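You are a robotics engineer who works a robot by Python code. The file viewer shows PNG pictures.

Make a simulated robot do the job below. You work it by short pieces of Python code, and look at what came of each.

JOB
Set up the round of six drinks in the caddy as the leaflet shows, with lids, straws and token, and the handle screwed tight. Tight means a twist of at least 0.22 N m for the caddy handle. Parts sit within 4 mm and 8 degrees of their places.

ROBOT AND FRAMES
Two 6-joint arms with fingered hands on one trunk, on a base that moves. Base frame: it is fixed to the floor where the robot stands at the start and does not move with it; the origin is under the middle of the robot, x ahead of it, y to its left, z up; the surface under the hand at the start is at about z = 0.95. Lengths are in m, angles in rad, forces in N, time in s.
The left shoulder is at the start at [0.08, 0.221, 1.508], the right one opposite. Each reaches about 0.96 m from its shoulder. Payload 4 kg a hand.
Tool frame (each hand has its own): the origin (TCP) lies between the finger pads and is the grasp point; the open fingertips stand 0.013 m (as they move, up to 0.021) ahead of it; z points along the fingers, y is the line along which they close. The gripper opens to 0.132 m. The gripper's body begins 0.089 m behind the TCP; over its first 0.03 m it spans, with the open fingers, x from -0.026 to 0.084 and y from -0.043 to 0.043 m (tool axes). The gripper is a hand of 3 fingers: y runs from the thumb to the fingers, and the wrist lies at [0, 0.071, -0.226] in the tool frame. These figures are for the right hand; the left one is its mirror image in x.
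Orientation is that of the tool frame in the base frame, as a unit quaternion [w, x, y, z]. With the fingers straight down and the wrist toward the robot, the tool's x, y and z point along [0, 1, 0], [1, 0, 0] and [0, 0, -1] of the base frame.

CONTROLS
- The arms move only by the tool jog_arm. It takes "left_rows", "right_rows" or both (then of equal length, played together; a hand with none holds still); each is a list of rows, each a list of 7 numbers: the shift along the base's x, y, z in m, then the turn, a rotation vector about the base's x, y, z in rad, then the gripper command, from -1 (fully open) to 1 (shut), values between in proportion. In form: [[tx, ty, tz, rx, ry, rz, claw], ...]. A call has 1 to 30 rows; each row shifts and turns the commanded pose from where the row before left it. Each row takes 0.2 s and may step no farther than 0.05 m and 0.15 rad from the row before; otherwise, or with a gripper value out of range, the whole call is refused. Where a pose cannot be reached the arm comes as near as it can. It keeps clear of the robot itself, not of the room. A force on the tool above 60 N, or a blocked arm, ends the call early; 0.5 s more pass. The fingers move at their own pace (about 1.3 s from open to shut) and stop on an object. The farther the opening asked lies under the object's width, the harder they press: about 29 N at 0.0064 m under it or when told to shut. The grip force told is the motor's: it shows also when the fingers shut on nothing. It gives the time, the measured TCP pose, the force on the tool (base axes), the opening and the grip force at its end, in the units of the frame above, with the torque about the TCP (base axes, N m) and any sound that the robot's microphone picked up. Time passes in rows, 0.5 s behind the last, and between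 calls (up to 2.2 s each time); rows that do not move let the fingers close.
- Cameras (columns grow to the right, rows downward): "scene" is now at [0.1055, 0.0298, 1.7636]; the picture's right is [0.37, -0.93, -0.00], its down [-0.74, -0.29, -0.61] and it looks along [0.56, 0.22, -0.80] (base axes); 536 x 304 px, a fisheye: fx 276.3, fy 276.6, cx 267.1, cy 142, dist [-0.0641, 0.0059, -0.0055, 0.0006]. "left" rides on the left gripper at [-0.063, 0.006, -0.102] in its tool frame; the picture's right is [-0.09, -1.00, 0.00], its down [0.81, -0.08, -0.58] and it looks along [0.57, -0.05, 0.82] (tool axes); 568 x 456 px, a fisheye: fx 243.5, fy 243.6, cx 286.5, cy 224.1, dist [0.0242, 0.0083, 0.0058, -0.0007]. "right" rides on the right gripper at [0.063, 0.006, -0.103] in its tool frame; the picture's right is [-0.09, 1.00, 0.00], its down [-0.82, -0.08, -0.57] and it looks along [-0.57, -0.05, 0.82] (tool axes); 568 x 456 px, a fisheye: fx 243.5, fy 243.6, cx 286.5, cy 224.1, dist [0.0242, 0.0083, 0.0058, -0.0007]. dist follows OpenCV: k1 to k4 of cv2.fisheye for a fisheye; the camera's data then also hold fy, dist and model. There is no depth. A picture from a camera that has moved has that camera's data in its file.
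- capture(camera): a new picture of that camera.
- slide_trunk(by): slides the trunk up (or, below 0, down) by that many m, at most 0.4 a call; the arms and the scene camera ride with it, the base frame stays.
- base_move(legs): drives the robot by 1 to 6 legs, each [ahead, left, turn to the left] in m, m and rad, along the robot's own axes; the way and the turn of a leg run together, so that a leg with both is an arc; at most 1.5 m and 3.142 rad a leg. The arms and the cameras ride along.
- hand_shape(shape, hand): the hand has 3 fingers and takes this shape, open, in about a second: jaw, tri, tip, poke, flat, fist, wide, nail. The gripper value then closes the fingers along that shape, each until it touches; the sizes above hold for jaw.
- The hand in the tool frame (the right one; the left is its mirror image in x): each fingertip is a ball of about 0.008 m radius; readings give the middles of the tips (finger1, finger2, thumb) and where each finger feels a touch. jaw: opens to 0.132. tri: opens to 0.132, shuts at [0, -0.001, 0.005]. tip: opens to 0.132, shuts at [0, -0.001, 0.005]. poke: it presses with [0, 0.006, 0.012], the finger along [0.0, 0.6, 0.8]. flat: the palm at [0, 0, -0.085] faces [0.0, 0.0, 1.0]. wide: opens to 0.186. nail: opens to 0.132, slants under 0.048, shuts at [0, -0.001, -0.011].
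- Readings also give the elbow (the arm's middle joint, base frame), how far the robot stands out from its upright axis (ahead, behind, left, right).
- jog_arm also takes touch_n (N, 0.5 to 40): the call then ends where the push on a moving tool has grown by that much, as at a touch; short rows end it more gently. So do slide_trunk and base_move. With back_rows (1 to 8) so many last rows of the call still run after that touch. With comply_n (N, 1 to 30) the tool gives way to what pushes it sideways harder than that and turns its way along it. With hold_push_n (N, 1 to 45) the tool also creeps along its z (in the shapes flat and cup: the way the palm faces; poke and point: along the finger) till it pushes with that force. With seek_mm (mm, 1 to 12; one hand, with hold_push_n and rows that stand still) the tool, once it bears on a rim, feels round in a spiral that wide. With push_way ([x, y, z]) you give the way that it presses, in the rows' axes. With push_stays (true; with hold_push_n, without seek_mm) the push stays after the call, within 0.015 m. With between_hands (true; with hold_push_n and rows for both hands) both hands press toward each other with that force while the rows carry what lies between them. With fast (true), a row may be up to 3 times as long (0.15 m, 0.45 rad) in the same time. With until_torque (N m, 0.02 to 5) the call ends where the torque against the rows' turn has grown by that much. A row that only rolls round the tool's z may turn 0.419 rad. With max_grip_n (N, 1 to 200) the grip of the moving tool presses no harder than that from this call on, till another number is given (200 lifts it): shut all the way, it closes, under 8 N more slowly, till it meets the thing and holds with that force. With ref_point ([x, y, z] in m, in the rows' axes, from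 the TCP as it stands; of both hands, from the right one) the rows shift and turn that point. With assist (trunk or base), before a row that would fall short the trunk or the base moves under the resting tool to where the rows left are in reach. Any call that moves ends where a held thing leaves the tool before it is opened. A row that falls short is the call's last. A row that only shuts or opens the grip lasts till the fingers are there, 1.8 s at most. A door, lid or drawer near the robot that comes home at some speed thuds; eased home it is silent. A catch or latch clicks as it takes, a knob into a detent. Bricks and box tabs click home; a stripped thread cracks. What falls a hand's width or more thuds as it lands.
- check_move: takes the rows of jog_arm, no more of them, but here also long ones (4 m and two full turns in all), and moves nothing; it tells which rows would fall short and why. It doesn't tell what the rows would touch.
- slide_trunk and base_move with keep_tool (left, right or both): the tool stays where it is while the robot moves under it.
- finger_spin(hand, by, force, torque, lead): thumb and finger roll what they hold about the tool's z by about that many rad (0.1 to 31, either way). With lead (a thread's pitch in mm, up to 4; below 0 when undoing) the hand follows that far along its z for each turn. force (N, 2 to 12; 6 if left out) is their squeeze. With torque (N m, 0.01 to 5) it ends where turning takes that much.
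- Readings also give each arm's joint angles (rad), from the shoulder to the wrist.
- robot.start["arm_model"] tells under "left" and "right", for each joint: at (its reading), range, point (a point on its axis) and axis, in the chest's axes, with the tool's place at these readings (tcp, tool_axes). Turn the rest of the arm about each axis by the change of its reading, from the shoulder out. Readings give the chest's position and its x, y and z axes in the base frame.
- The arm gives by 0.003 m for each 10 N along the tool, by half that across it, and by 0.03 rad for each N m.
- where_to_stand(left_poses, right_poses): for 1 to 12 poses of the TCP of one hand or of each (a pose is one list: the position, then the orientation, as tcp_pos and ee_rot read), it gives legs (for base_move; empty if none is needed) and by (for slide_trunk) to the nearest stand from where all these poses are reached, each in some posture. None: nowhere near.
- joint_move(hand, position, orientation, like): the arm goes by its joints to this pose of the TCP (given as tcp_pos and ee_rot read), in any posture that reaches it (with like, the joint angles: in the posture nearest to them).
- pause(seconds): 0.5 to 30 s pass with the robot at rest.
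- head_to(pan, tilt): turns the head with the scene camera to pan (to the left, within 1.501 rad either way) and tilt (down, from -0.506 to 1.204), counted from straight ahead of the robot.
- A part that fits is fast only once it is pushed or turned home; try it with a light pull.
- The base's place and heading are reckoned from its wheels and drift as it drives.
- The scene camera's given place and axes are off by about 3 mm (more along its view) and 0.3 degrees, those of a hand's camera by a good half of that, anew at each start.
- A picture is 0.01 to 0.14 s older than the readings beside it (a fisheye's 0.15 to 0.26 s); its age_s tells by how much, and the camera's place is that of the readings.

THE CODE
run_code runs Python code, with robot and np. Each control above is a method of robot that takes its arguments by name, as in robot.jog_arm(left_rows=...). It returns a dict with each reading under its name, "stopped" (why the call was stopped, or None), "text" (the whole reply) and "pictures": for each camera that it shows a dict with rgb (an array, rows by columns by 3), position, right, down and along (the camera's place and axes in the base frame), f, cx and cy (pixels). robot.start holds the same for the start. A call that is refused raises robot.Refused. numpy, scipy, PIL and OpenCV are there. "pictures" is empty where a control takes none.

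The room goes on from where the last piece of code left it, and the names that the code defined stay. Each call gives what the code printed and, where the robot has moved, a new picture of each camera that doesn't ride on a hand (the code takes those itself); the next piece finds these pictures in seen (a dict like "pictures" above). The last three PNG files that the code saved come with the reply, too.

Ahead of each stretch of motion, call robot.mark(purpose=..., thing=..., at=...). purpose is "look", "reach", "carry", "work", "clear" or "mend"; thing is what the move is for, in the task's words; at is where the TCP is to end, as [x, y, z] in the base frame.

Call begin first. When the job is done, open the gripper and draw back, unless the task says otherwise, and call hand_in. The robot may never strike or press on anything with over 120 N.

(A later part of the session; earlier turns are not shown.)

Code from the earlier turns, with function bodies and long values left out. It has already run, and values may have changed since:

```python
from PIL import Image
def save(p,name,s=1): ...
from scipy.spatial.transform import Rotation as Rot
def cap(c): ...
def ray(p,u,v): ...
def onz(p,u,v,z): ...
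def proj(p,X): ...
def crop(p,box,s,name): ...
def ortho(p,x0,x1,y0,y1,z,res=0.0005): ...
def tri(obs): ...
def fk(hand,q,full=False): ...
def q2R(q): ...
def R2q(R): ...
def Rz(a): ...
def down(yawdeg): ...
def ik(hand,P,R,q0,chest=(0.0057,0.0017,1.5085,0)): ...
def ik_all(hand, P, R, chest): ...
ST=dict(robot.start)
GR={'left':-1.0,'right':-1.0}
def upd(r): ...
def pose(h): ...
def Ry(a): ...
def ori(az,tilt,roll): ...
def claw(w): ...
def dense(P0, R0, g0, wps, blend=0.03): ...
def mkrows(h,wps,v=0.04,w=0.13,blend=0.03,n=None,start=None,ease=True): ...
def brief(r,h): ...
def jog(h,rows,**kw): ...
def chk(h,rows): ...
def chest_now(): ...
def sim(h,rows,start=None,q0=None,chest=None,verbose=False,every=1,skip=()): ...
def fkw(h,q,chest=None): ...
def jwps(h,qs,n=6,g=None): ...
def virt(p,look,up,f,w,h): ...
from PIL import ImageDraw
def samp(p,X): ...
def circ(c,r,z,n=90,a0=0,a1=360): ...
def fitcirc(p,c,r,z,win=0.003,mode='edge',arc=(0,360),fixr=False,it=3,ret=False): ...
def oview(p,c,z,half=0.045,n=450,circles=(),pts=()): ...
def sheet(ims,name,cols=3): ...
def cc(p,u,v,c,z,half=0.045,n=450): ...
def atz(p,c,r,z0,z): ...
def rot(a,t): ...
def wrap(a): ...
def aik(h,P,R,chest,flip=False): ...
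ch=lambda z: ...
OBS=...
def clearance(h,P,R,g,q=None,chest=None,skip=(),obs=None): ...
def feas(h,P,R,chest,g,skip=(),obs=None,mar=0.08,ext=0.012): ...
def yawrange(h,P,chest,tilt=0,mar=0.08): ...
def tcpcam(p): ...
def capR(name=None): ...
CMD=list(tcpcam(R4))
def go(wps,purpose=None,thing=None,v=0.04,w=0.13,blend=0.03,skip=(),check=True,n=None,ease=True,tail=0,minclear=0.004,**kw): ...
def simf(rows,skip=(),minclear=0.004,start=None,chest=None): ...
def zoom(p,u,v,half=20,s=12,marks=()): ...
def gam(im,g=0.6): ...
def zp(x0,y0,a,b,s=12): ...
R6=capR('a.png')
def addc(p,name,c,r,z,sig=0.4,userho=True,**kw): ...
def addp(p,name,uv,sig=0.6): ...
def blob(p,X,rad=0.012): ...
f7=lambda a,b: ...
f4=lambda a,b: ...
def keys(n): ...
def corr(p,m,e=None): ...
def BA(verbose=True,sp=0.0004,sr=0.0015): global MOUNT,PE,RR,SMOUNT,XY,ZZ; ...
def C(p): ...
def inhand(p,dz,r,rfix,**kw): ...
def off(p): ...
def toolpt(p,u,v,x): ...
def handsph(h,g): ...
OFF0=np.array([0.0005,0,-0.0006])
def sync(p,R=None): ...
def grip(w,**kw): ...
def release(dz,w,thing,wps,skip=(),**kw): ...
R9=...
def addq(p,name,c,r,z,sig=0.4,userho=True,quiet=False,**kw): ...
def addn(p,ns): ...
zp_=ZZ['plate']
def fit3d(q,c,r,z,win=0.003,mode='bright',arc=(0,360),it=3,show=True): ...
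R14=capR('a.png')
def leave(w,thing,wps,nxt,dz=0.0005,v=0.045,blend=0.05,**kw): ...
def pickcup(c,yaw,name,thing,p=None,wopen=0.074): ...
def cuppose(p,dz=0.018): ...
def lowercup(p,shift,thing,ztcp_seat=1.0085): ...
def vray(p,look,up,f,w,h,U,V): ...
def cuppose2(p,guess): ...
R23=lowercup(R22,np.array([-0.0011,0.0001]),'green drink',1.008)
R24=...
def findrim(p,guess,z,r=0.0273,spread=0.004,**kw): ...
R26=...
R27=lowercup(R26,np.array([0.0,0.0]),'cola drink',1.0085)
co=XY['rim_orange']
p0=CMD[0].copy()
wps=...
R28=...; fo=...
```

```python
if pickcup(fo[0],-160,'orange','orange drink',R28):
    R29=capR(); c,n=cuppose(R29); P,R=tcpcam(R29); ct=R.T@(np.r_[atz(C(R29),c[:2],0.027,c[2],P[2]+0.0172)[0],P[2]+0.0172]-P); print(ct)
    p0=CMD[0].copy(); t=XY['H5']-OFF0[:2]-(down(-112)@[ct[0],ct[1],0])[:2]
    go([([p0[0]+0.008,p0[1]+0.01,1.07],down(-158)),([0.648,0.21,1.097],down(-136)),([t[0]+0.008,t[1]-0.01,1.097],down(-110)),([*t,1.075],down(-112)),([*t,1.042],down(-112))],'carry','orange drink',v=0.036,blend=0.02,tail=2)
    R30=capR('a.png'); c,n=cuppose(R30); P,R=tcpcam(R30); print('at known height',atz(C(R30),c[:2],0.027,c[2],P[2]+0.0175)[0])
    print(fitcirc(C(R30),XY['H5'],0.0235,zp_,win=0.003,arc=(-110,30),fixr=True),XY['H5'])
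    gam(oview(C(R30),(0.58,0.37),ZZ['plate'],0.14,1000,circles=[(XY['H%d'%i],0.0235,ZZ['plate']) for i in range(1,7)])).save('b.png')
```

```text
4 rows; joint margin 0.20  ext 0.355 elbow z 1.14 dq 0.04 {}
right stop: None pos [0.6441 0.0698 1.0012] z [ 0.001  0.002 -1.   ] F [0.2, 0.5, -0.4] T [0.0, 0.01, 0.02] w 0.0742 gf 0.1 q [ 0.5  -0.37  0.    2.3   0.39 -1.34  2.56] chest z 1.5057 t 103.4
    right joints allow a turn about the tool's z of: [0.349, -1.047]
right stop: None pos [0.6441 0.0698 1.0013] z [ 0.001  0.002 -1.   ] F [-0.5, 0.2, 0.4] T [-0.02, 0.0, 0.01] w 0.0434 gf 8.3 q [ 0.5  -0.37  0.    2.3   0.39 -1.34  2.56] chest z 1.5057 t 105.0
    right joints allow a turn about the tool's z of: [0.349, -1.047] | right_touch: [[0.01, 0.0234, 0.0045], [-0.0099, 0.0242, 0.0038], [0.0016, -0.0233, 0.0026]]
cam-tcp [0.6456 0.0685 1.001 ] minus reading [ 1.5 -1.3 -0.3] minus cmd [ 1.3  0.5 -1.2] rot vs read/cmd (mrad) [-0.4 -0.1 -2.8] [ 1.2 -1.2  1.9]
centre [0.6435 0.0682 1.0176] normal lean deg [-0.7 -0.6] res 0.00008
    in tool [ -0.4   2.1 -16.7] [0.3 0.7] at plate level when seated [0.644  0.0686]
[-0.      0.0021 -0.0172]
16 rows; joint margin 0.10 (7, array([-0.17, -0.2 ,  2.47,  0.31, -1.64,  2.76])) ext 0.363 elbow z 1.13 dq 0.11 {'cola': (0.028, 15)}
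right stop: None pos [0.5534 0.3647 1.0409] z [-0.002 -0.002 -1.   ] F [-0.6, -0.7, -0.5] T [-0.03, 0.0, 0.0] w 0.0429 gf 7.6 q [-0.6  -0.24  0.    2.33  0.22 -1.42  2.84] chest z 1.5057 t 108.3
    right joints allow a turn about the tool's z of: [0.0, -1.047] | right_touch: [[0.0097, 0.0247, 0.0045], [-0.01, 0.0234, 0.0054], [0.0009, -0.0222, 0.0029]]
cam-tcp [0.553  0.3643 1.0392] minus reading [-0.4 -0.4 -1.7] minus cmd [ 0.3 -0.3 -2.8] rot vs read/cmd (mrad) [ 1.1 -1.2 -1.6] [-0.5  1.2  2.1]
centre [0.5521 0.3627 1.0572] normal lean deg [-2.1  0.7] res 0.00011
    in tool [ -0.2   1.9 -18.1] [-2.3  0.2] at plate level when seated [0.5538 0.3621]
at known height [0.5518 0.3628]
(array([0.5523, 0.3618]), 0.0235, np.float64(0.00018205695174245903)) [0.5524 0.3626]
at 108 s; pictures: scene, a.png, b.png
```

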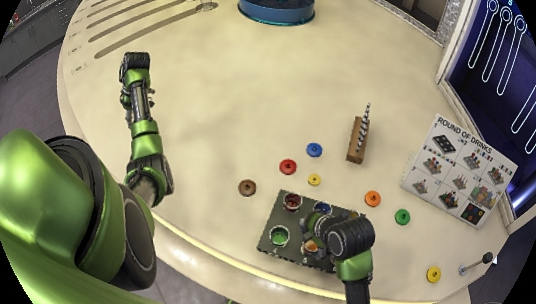

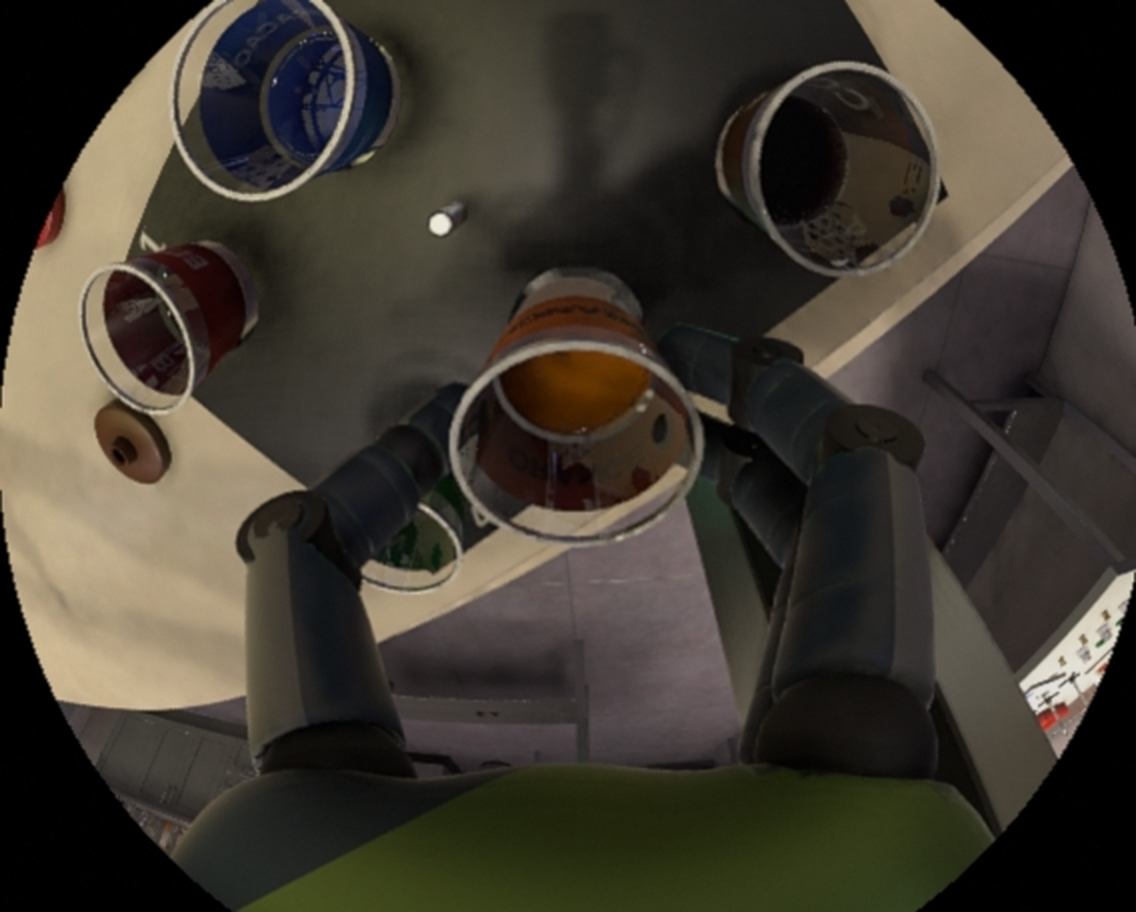

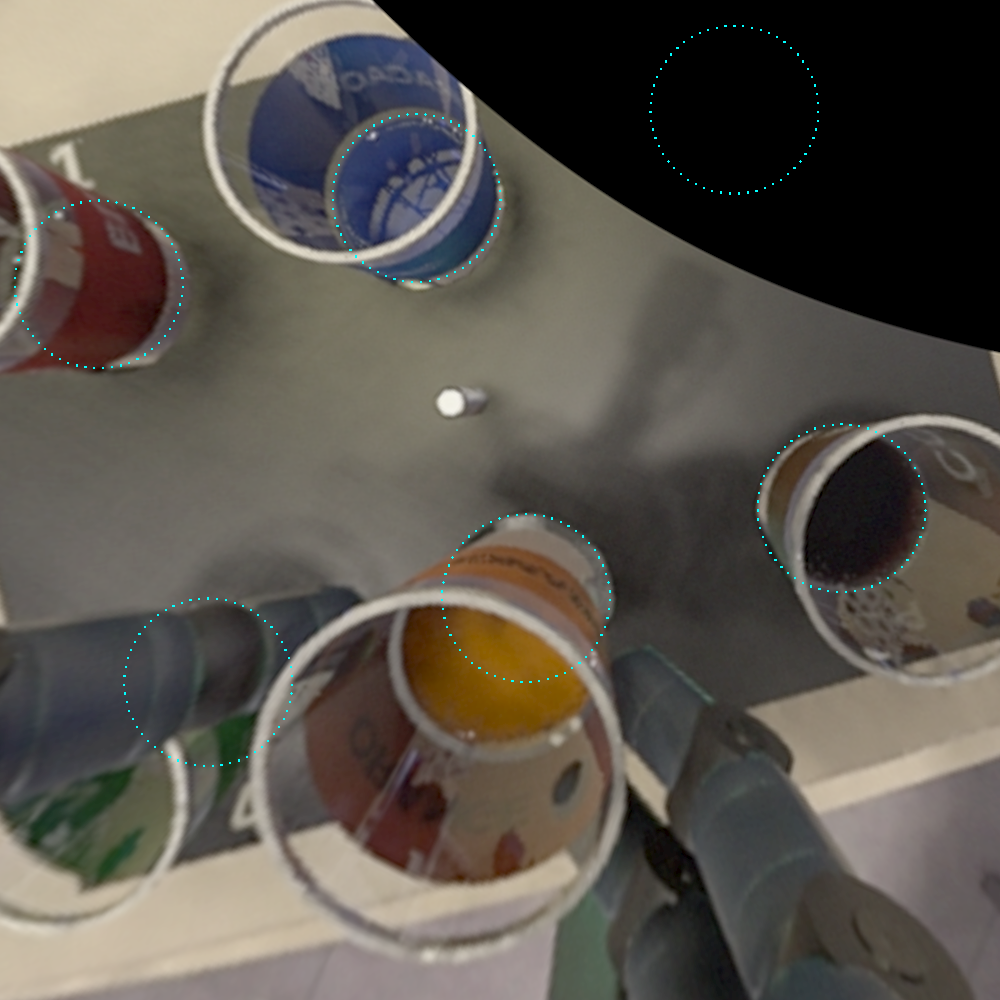

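```python
R31=lowercup(R30,np.array([-0.0003,-0.0004]),'orange drink',1.0085); save(R31,'a.png',2)
c,n=cuppose(R31)
```

```text
right stop: stopped in row 11 (right hand): the force on the tool changed by as much as was asked; the commanded pose now lies on the row's line, as far along as the tool got pos [0.5526 0.3642 1.0102] z [-0.002 -0.002 -1.   ] F [-0.6, -0.3, 0.0] T [0.0, 0.05, 0.01] w 0.0435 gf 8.0 q [-0.6  -0.28  0.    2.26  0.23 -1.32  2.81] chest z 1.5056 t 111.1
    right joints allow a turn about the tool's z of: [0.175, -1.222] | stopped in row 11 (right hand): the force on the tool changed by as much as was asked; the commanded pose now lies on the row's line, as far along as the tool got | right_touch: [[0.01, 0.0243, 0.0043], [-0.01, 0.0231, 0.0051], [0.0007, -0.0235, 0.0039]]
cam-tcp [0.5535 0.363  1.0094] minus reading [ 0.9 -1.2 -0.8] minus cmd [ 1.1 -1.2  3.6] rot vs read/cmd (mrad) [ 0.4 -1.4 -0.7] [-1.2  0.9  3. ]
centre [0.5531 0.3612 1.0279] normal lean deg [-1.   0.2] res 0.00008
    in tool [  0.4   1.8 -18.5] [-1.   0.3] at plate level when seated [0.5539 0.361 ]
at 111 s; pictures: scene, a.png
```

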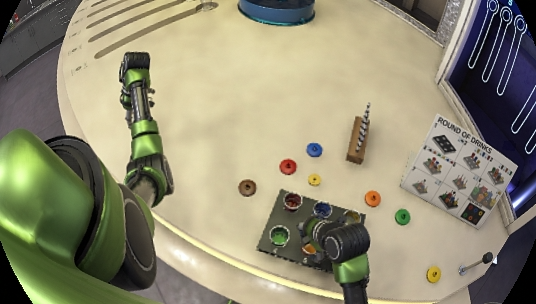

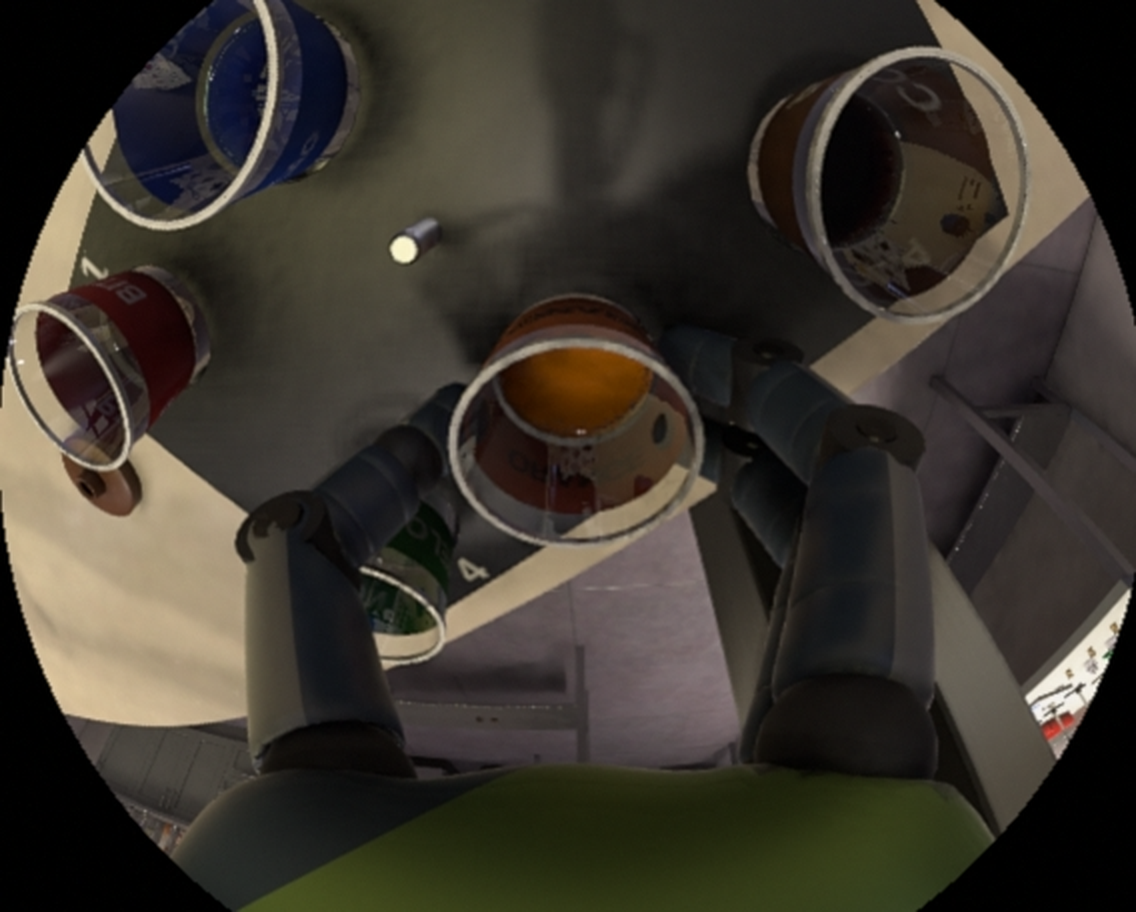

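```python
def side(p,c,z,f,w=700,h=420,circles=()):
    q=C(p); look=np.array([c[0],c[1],z]); d=np.linalg.norm(look-q['position']); f=f*d
    im=Image.fromarray(virt(q,look,[0,0,1],f,w,h)); im=gam(im,0.7); dr=ImageDraw.Draw(im)
    zz=(look-q['position'])/d; x=np.cross(zz,[0,0,1]); x/=np.linalg.norm(x); y=np.cross(zz,x)
    for (c_,r_,z_) in circles:
        D=circ(c_,r_,z_,40)-q['position']
        for u,v in np.stack([D@x/(D@zz)*f+w/2,D@y/(D@zz)*f+h/2],1): dr.ellipse([u-.8,v-.8,u+.8,v+.8],fill=(0,255,255))
    return im
prof=lambda c:[(c,0.0305,0.95),(c,0.0085,0.9683)]
sheet([side(R23,XY['Lbrown'],0.96,9000,circles=prof(XY['Lbrown'])),side(R9,XY['Lgreen'],0.96,9000,circles=prof(XY['Lgreen'])),side(R6,XY['Lyellow'],0.96,9000,circles=prof(XY['Lyellow'])),side(R14,XY['Lred'],0.96,9000,circles=prof(XY['Lred'])),side(R28,XY['Lgreen'],0.96,9000,circles=prof(XY['Lgreen'])),side(R23,XY['Ltoken'],0.96,9000,circles=[(XY['Ltoken'],0.023,0.95)])],'a.png',2)
```

```text
at 111 s; pictures: a.png
```

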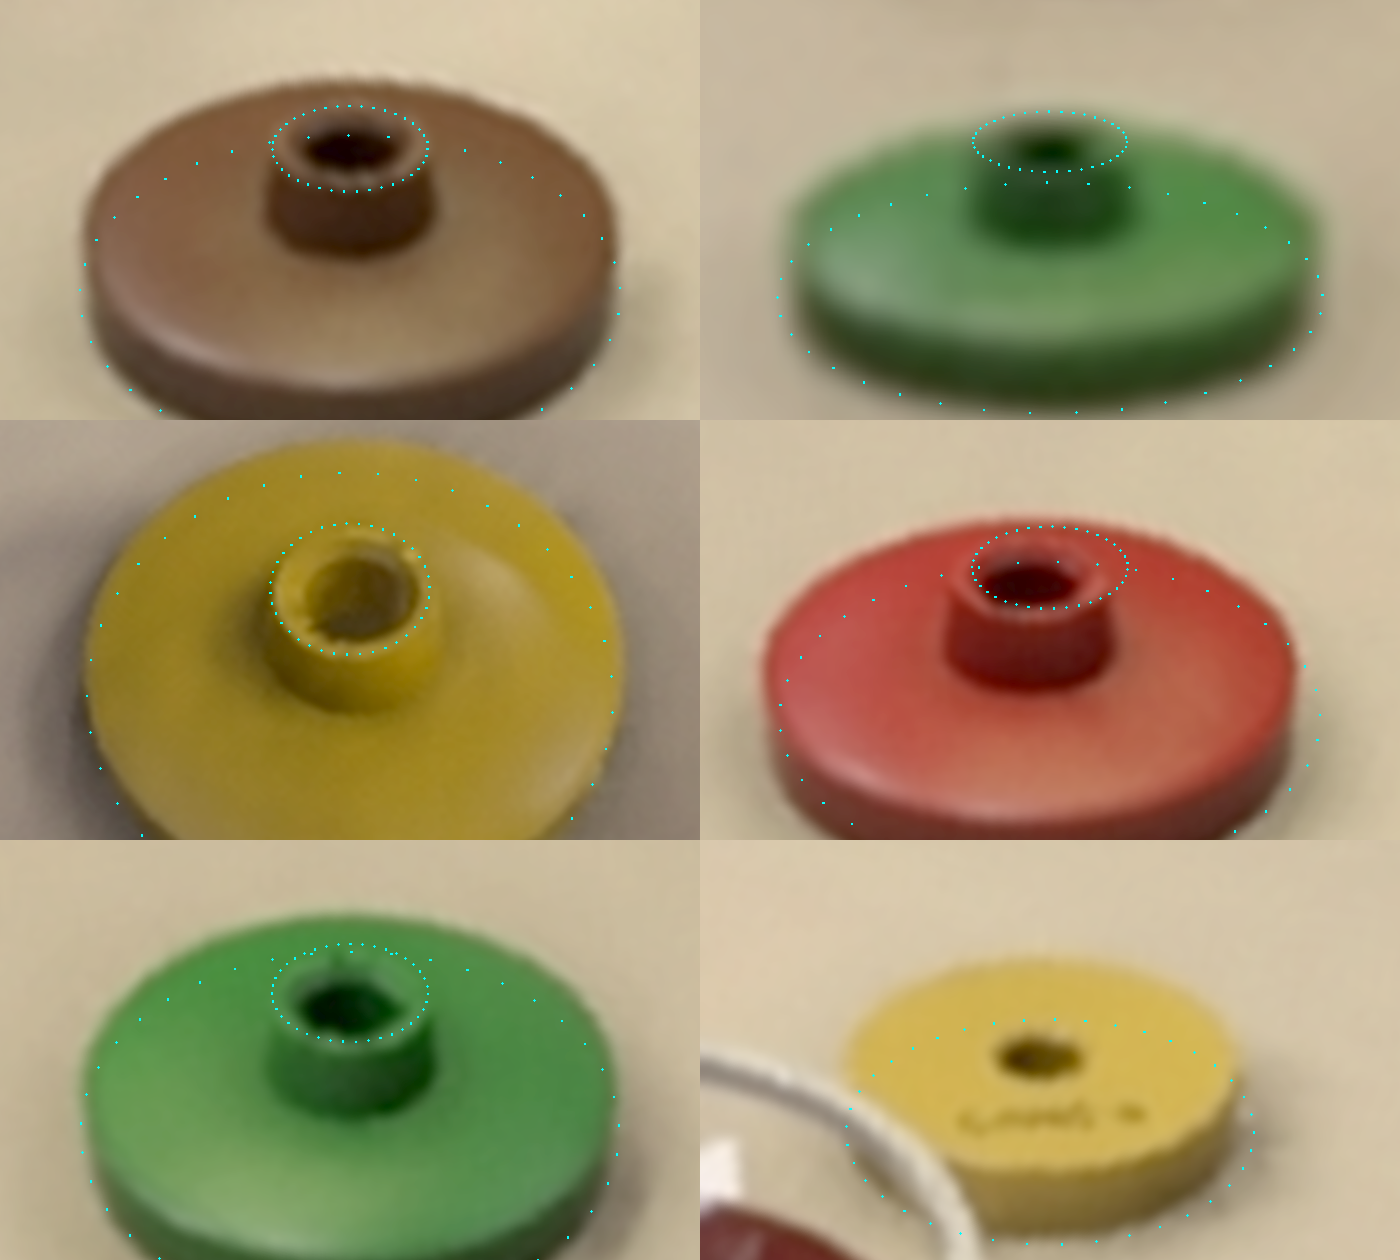

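```python
OBS['orange']=(*XY['H5'],0.028,1.028)
def lidR(yaw): return down(yaw)@Rot.from_rotvec([np.radians(-2.5),0,0]).as_matrix()
LO=np.array([0,0.0025,0.004])   # nozzle axis in the tool frame, at the tips' level
def lidtcp(c,yaw,z): 
    R=lidR(yaw); d=R@LO; return np.array([c[0]-d[0],c[1]-d[1],z])
p0=CMD[0].copy(); cl=XY['Lorange']; t=lidtcp(cl,-110,0.995)-OFF0
wps=[([p0[0],p0[1],1.07],down(-112),claw(0.066)),([0.76,0.29,1.07],lidR(-110),claw(0.04)),([t[0],t[1],1.03],lidR(-110),claw(0.028)),(t,lidR(-110))]
if leave(0.066,'orange drink',wps,'orange lid',dz=0.001,blend=0.025,v=0.04):
    R32=capR('a.png'); q=C(R32)
    print(fitcirc(q,cl,0.0077,0.968,win=0.002,mode='bright'),fitcirc(q,cl,0.0305,0.956,win=0.003,mode='chroma'))
    oview(q,cl,0.968,n=700,circles=[(cl,0.0077,0.968),(cl,0.0305,0.957)]).save('b.png')
```

```text
12 rows; joint margin 0.17  ext 0.166 elbow z 1.13 dq 0.13 {'blue': (0.029, 3), 'green': (0.025, 0), 'cola': (0.015, 0), 'orange': (0.006, 0)}
right stop: None pos [0.5521 0.3637 1.0091] z [-0.003 -0.004 -1.   ] F [-0.4, 0.5, 0.4] T [-0.02, 0.01, 0.04] w 0.065 gf 0.0 q [-0.6  -0.28  0.    2.26  0.23 -1.31  2.81] chest z 1.5057 t 112.5
    right joints allow a turn about the tool's z of: [0.175, -1.222]
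right stop: None pos [0.8314 0.273  0.9929] z [-0.013 -0.038 -0.999] F [0.3, -0.5, 0.2] T [0.0, -0.01, 0.0] w 0.0272 gf 0.1 q [ 0.    0.26  0.    1.62  0.53 -1.49  2.22] chest z 1.5058 t 115.5
    right joints allow a turn about the tool's z of: [0.698, -0.873]
cam-tcp [0.8316 0.274  0.9918] minus reading [ 0.2  1.  -1.1] minus cmd [-1.4  3.1 -3.8] rot vs read/cmd (mrad) [ 0.1  2.1 -2.7] [2.8 0.1 2.6]
(array([0.8308, 0.2688]), np.float64(0.007713665557930575), np.float64(6.003232877560723e-05)) (array([0.8309, 0.2689]), np.float64(0.030358041052303858), np.float64(0.00031504410258834277))
at 115 s; pictures: scene, a.png, b.png
```

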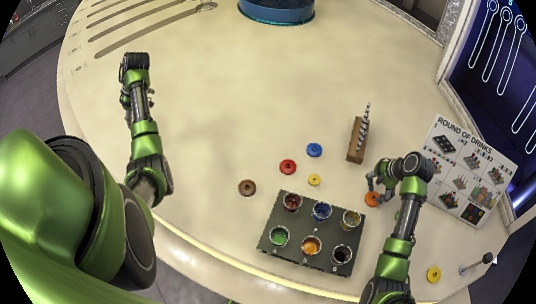

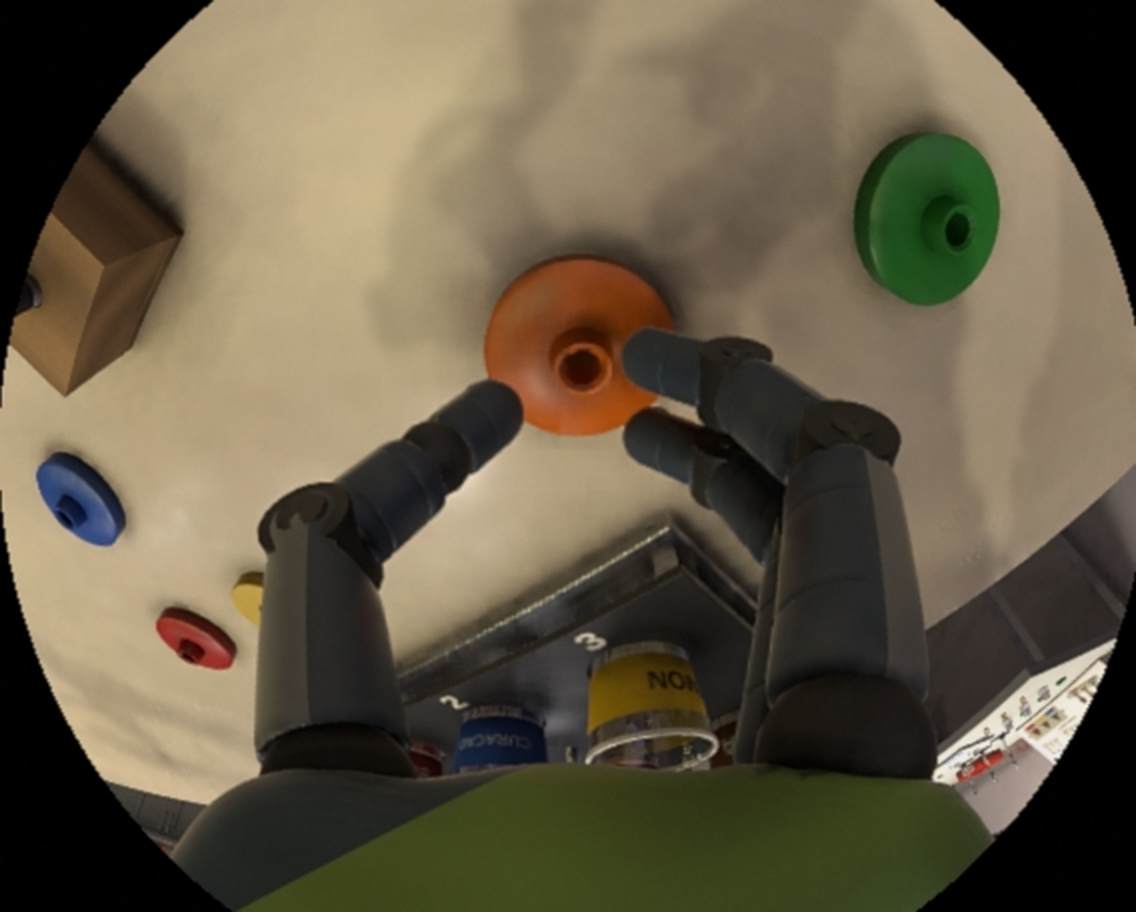

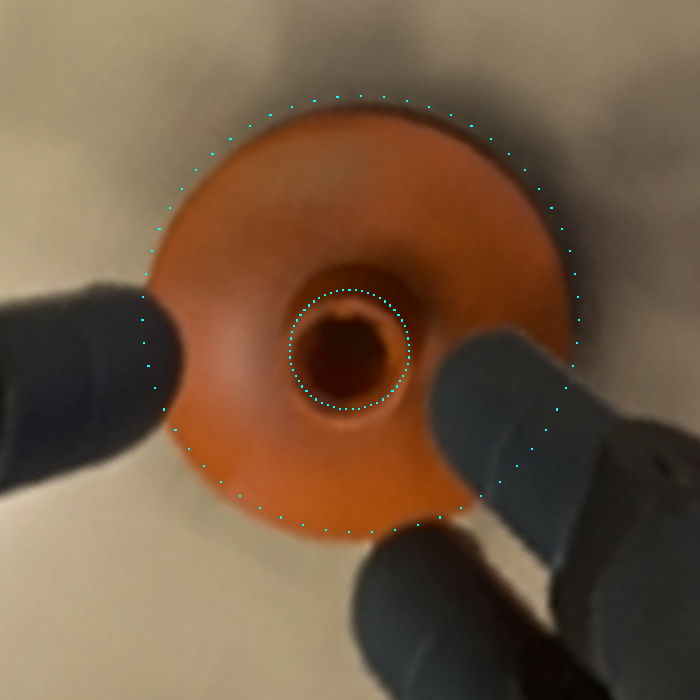

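```python
def picklid(c,yaw,thing,p,o=None):
    o=(off(p)+np.array([0.0005,0.0003,-0.0012]))/2 if o is None else o
    t=lidtcp(c,yaw,0.9745)-o
    go([(t+[0,0,0.008],lidR(yaw)),(t,lidR(yaw))],'reach',thing,v=0.008,blend=0.003,skip=('table',))
    g=GR['right']; R=CMD[1].copy()
    r=jog('right',[[0,0,0,0,0,0,g]]*5+[[0,0,0,0,0,0,1.0]]*6,hold_push_n=2,max_grip_n=8,push_way=[0,0,-1])
    print('   tips',ST['right_fingertips'])
    p2=capR(); sync(p2,R); return p2
R33=picklid((0.8308,0.2688),-110,'orange lid',R32); save(R33,'a.png',2)
def lidpose(p,dz=-0.006):
    P,R=tcpcam(p); q=C(p); g=P+R@LO
    f=fitcirc(q,g,0.0077,P[2]+dz+0.001,win=0.002,mode='bright'); print('nozzle',f)
    return f
lidpose(R33)
```

```text
4 rows; joint margin 0.52  ext 0.158 elbow z 1.15 dq 0.02 {}
right stop: None pos [0.8312 0.2735 0.9764] z [-0.013 -0.038 -0.999] F [-0.6, -0.5, 0.2] T [0.01, 0.01, -0.04] w 0.0273 gf 0.0 q [ 0.01  0.26  0.    1.58  0.54 -1.45  2.2 ] chest z 1.5058 t 116.7
    right joints allow a turn about the tool's z of: [0.698, -1.047] | right_touch: [-, -, [-0.0022, -0.0249, 0.0151]]
right stop: None pos [0.8316 0.2724 0.9756] z [-0.011 -0.041 -0.999] F [0.1, -0.6, 0.8] T [-0.01, 0.0, 0.01] w 0.0094 gf 8.0 q [ 0.01  0.26  0.    1.58  0.54 -1.45  2.2 ] chest z 1.5058 t 119.5
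    right joints allow a turn about the tool's z of: [0.698, -1.047] | right_touch: [[0.0083, 0.0093, 0.0058], [-0.0078, 0.0098, 0.0058], [0.0, -0.0039, 0.0064]]
   tips [[0.012, 0.0132, 0.0046], [-0.0123, 0.0144, 0.0043], [0.0001, -0.0104, 0.0028]]
cam-tcp [0.8323 0.2721 0.9753] minus reading [ 0.7 -0.3 -0.3] minus cmd [ 0.1  2.5 -1.7] rot vs read/cmd (mrad) [ 1.3  1.5 -1.3] [ 1.7 -2.1  2.1]
nozzle (array([0.8313, 0.2682]), np.float64(0.007135095668225583), np.float64(0.00025129529875058624))
at 120 s; pictures: scene, a.png
```

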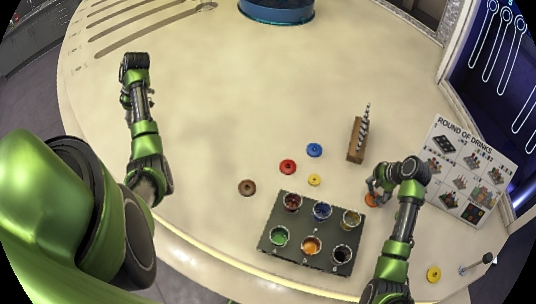

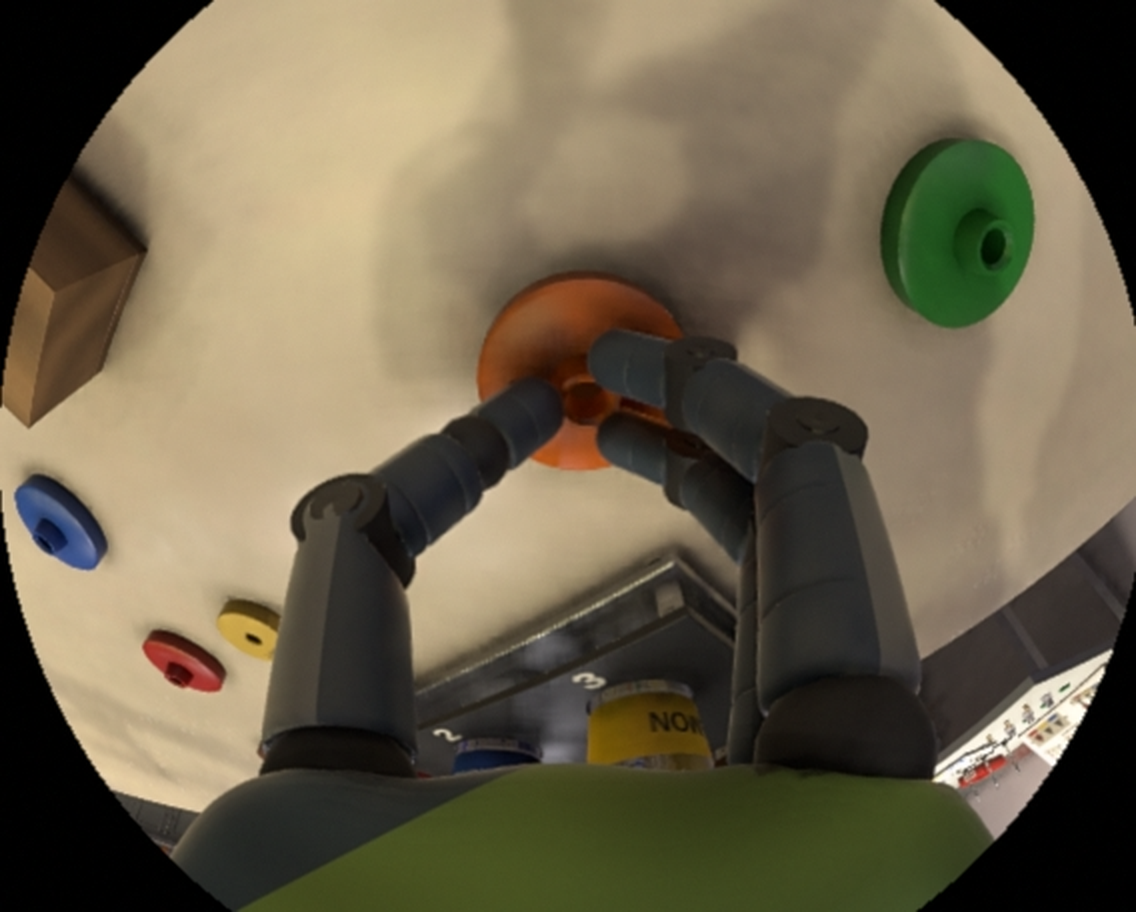

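```python
p0=CMD[0].copy()
go([(p0+[0,0,0.007],CMD[1])],'carry','orange lid',v=0.004,skip=('table',),ease=False)
R34=capR(); print(ST['right_fingertips'])
r=upd(robot.pause(seconds=1.5)); brief(r,'right'); print(ST['right_fingertips'])
R35=capR()
sheet([gam(zoom(p,290,188,60,5),0.7) for p in (R33,R34,R35)],'a.png')
for p in (R33,R34,R35):
    P,R=tcpcam(p); c,n=fit3d(C(p),P+R@LO,0.0303,P[2]-0.019,mode='chroma',win=0.002); print((R.T@(c-P)*1e3).round(1))
```

```text
2 rows; joint margin 0.55  ext 0.160 elbow z 1.15 dq 0.01 {}
right stop: None pos [0.8322 0.2715 0.9817] z [-0.011 -0.041 -0.999] F [0.6, 0.1, 0.3] T [0.01, -0.02, -0.03] w 0.0094 gf 8.1 q [ 0.01  0.26  0.    1.6   0.54 -1.47  2.2 ] chest z 1.5058 t 120.3
    right joints allow a turn about the tool's z of: [0.698, -0.873] | right_touch: [[0.008, 0.0093, 0.0072], [-0.0072, 0.0094, 0.0072], [-0.0005, -0.0033, 0.0056]]
cam-tcp [0.8332 0.2727 0.98  ] minus reading [ 1.   1.2 -1.7] minus cmd [ 1.4  0.6 -2.8] rot vs read/cmd (mrad) [ 1.3  1.3 -1.5] [ 1.7 -2.4  1.9]
[[0.012, 0.0132, 0.0046], [-0.012, 0.0129, 0.0049], [0.0001, -0.0104, 0.0028]]
right stop: None pos [0.8298 0.2724 0.9821] z [-0.011 -0.041 -0.999] F [-0.6, -0.1, 1.8] T [0.01, 0.05, 0.05] w 0.0032 gf 8.1 q [ 0.01  0.26  0.    1.6   0.54 -1.47  2.2 ] chest z 1.5058 t 121.8
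    right_touch: [[0.0072, 0.0075, 0.0135], [-0.0069, 0.008, 0.0128], [0.0002, -0.0061, 0.0131]]
[[0.0121, 0.0094, 0.005], [-0.0124, 0.0101, 0.0033], [0.0005, -0.0066, 0.0022]]
cam-tcp [0.8323 0.2713 0.982 ] minus reading [ 2.5 -1.1 -0.1] minus cmd [ 0.5 -0.8 -0.8] rot vs read/cmd (mrad) [ 0.8  1.6 -0.5] [ 1.1 -2.1  2.9]
centre [0.8299 0.2673 0.953 ] normal lean deg [ 6.4 -5.8] res 0.00020
[-0.6  4.4 22.4]
centre [0.8316 0.2681 0.9591] normal lean deg [ 5.5 -4.9] res 0.00031
[ 0.   4.  21.1]
centre [0.831  0.2689 0.9542] normal lean deg [11.8 -7.5] res 0.00021
[-0.4  1.5 27.9]
at 122 s; pictures: scene, a.png
```

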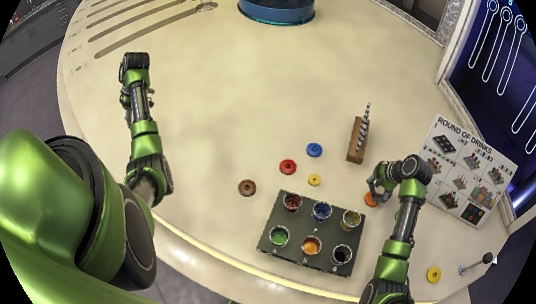

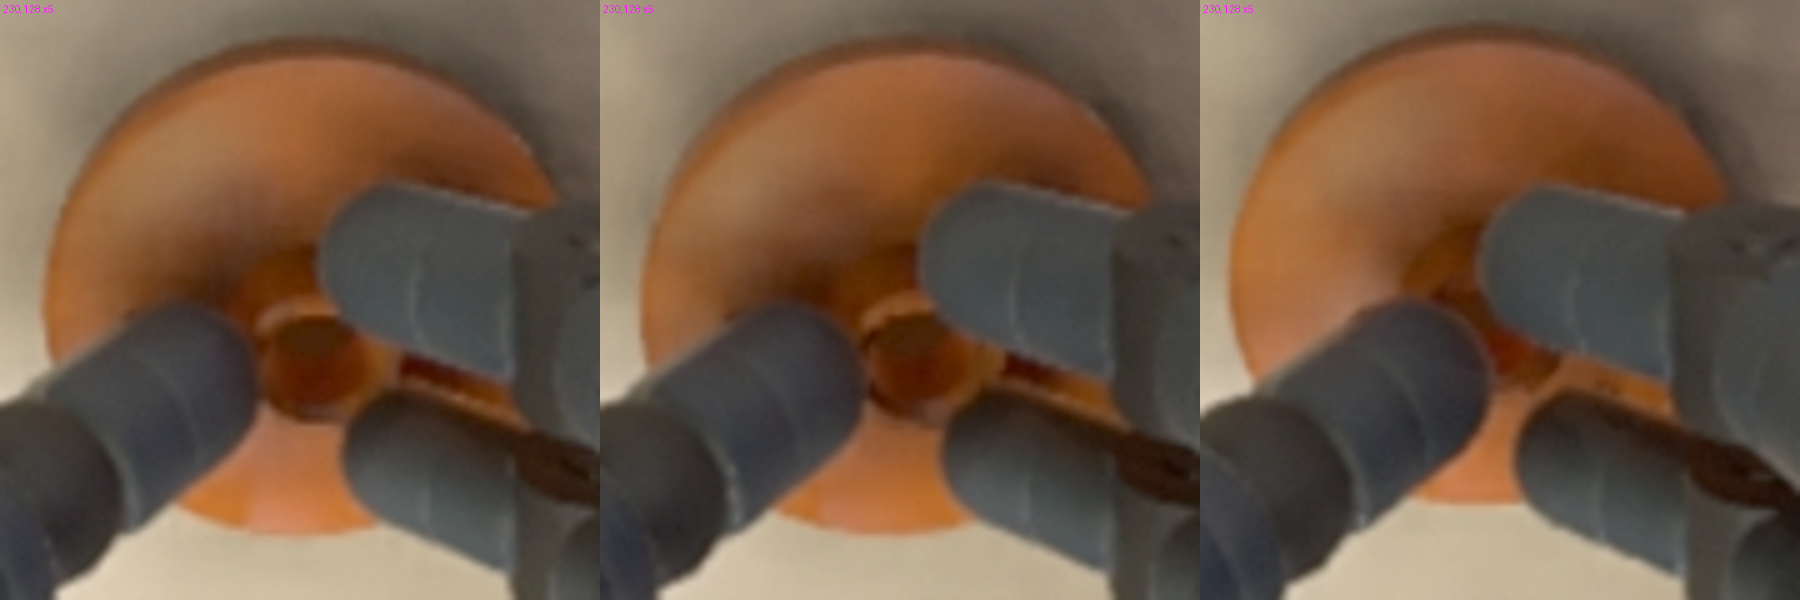

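```python
robot.mark(purpose='mend',thing='orange lid',at=[0.832,0.272,0.995])
sync(R35,lidR(-110))
go([(CMD[0]+[0,0,0.013],down(-110),claw(0.02))],v=0.013,ease=False,skip=('table',))
r=upd(robot.hand_shape(shape='nail',hand='right')); brief(r,'right'); print(ST['right_fingertips']); GR['right']=-1.0
r=grip(0.03); print(ST['right_fingertips'])
R36=capR('a.png')
print(fitcirc(C(R36),(0.831,0.268),0.0077,0.968,win=0.002,mode='bright'))
```

```text
1 rows; joint margin 0.53  ext 0.171 elbow z 1.15 dq 0.00 {}
right stop: None pos [0.8313 0.2715 0.9955] z [-0.006  0.001 -1.   ] F [0.9, 0.8, -0.5] T [0.01, 0.01, 0.03] w 0.0183 gf 0.0 q [ 0.03  0.25  0.    1.64  0.58 -1.48  2.21] chest z 1.5058 t 122.6
    right joints allow a turn about the tool's z of: [0.698, -0.873]
right stop: None pos [0.831  0.2723 0.9949] z [-0.006 -0.001 -1.   ] F [-0.4, 0.3, -1.0] T [0.0, 0.02, 0.01] w 0.131 gf 0.1 q [ 0.03  0.25  0.    1.64  0.58 -1.48  2.21] chest z 1.5058 t 123.5
[[0.0119, 0.073, 0.0055], [-0.0118, 0.0726, 0.0055], [0.0004, -0.0736, 0.0048]]
right stop: None pos [0.831  0.2723 0.995 ] z [-0.006 -0.001 -1.   ] F [-0.6, -0.3, -0.3] T [0.01, -0.02, -0.02] w 0.0305 gf 0.1 q [ 0.03  0.25  0.    1.64  0.58 -1.48  2.21] chest z 1.5058 t 126.3
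    right joints allow a turn about the tool's z of: [0.698, -0.873]
[[0.0122, 0.0225, -0.0114], [-0.012, 0.023, -0.0107], [0.0005, -0.0237, -0.0119]]
cam-tcp [0.8319 0.272  0.9941] minus reading [ 0.9 -0.3 -0.9] minus cmd [ 0.2  0.7 -1.6] rot vs read/cmd (mrad) [ 1.3 -2.1 -1.9] [0.4 4.2 3.4]
(array([0.8306, 0.2694]), np.float64(0.0076163208353138105), np.float64(8.885378749699194e-05))
at 126 s; pictures: scene, a.png
```

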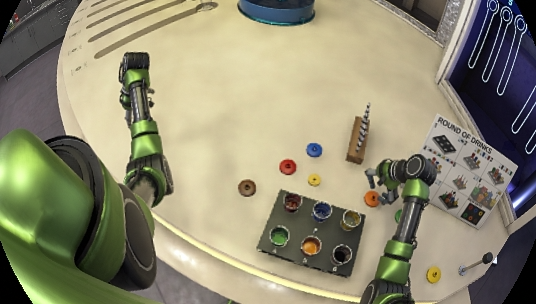

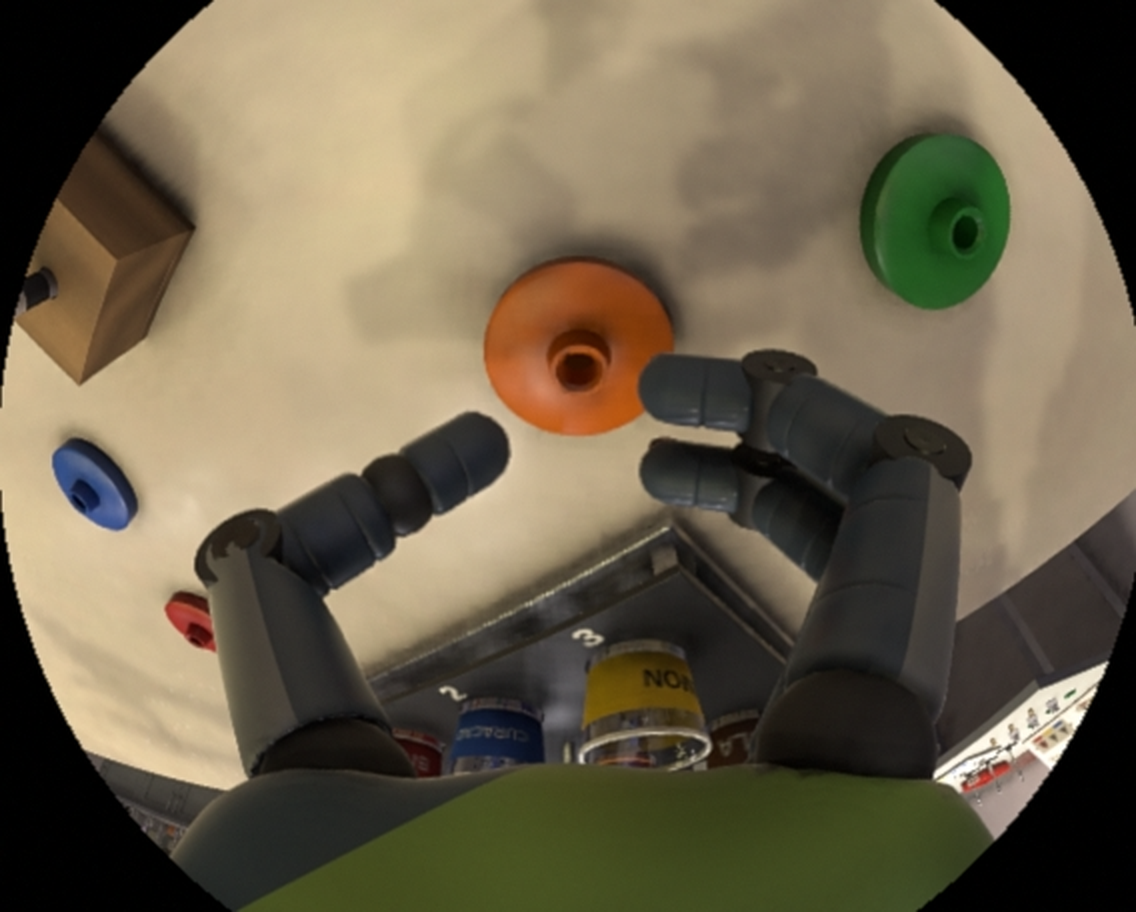

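```python
def handsph_nail(g):
    w=0.132*(1-g)/2; y=w/2+0.008
    ch=np.array([[y,-0.011,0.009],[y+0.022,-0.019,0.0095],[np.interp(w,[0,0.03,0.048],[0.052,0.058,0.06]),-0.05,0.012],[0.026,-0.088,0.014]]); return ch
_hs=handsph
def handsph(h,g):
    s=_hs(h,g)
    if ST['right_shape']=='nail' and g>claw(0.048):
        ch=handsph_nail(g); pts=np.array([ch[i]*(1-t)+ch[i+1]*t for i in range(3) for t in (0,1/3,2/3)]+[ch[3]]); k=0
        for x,sg in ((0.012,1),(-0.012,1),(0,-1)):
            for y,z,r in pts: s[k]=[x,sg*y,z,r]; k+=1
    return s
LO=np.array([0,0.003,-0.005])
def lidR(yaw): return down(yaw)
def picklid(c,yaw,thing,p,o=None,purpose='reach'):
    o=(off(p)+np.array([0.0005,0.0003,-0.0012]))/2 if o is None else o
    t=lidtcp(c,yaw,0.9605)-o
    go([(t+[0,0,0.014],lidR(yaw)),(t,lidR(yaw))],purpose,thing,v=0.010,blend=0.003,skip=('table',))
    g=GR['right']; R=CMD[1].copy()
    r=jog('right',[[0,0,0,0,0,0,g]]*5+[[0,0,0,0,0,0,1.0]]*6,hold_push_n=3,max_grip_n=6,push_way=[0,0,-1])
    print('   tips',ST['right_fingertips'],ST.get('right_mean force'))
    p2=capR(); sync(p2,R); return p2
R37=picklid((0.8306,0.2692),-110,'orange lid',R36,purpose='mend'); save(R37,'a.png',2)
gam(zoom(R37,290,200,70,6),0.7).save('b.png')
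```

```text
5 rows; joint margin 0.54  ext 0.154 elbow z 1.15 dq 0.02 {}
right stop: None pos [0.8316 0.2721 0.962 ] z [-0.006 -0.001 -1.   ] F [0.0, -0.7, -0.1] T [0.0, -0.01, 0.02] w 0.0304 gf 0.0 q [ 0.03  0.24  0.    1.56  0.58 -1.41  2.15] chest z 1.5058 t 127.7
    right joints allow a turn about the tool's z of: [0.698, -1.047]
right stop: None pos [0.8309 0.271  0.9588] z [-0.006 -0.001 -1.   ] F [-0.4, 0.7, 1.4] T [-0.02, 0.06, 0.0] w 0.0105 gf 4.4 q [ 0.03  0.24  0.    1.55  0.59 -1.4   2.15] chest z 1.5058 t 130.9
    right joints allow a turn about the tool's z of: [0.698, -1.047] | right_touch: [[0.0076, 0.0113, -0.0036], [-0.0074, 0.014, -0.0045], [-0.0004, -0.0015, -0.0104]]
   tips [[0.0123, 0.0173, -0.0105], [-0.0113, 0.0196, -0.0108], [-0.0001, -0.0093, -0.0133]] [0.1, 0.25, 2.39]
cam-tcp [0.8314 0.2708 0.9572] minus reading [ 0.5 -0.2 -1.6] minus cmd [ 0.2 -0.7 -4.7] rot vs read/cmd (mrad) [ 0.6 -1.  -2.6] [-0.3  5.2  2.7]
at 131 s; pictures: scene, a.png, b.png
```

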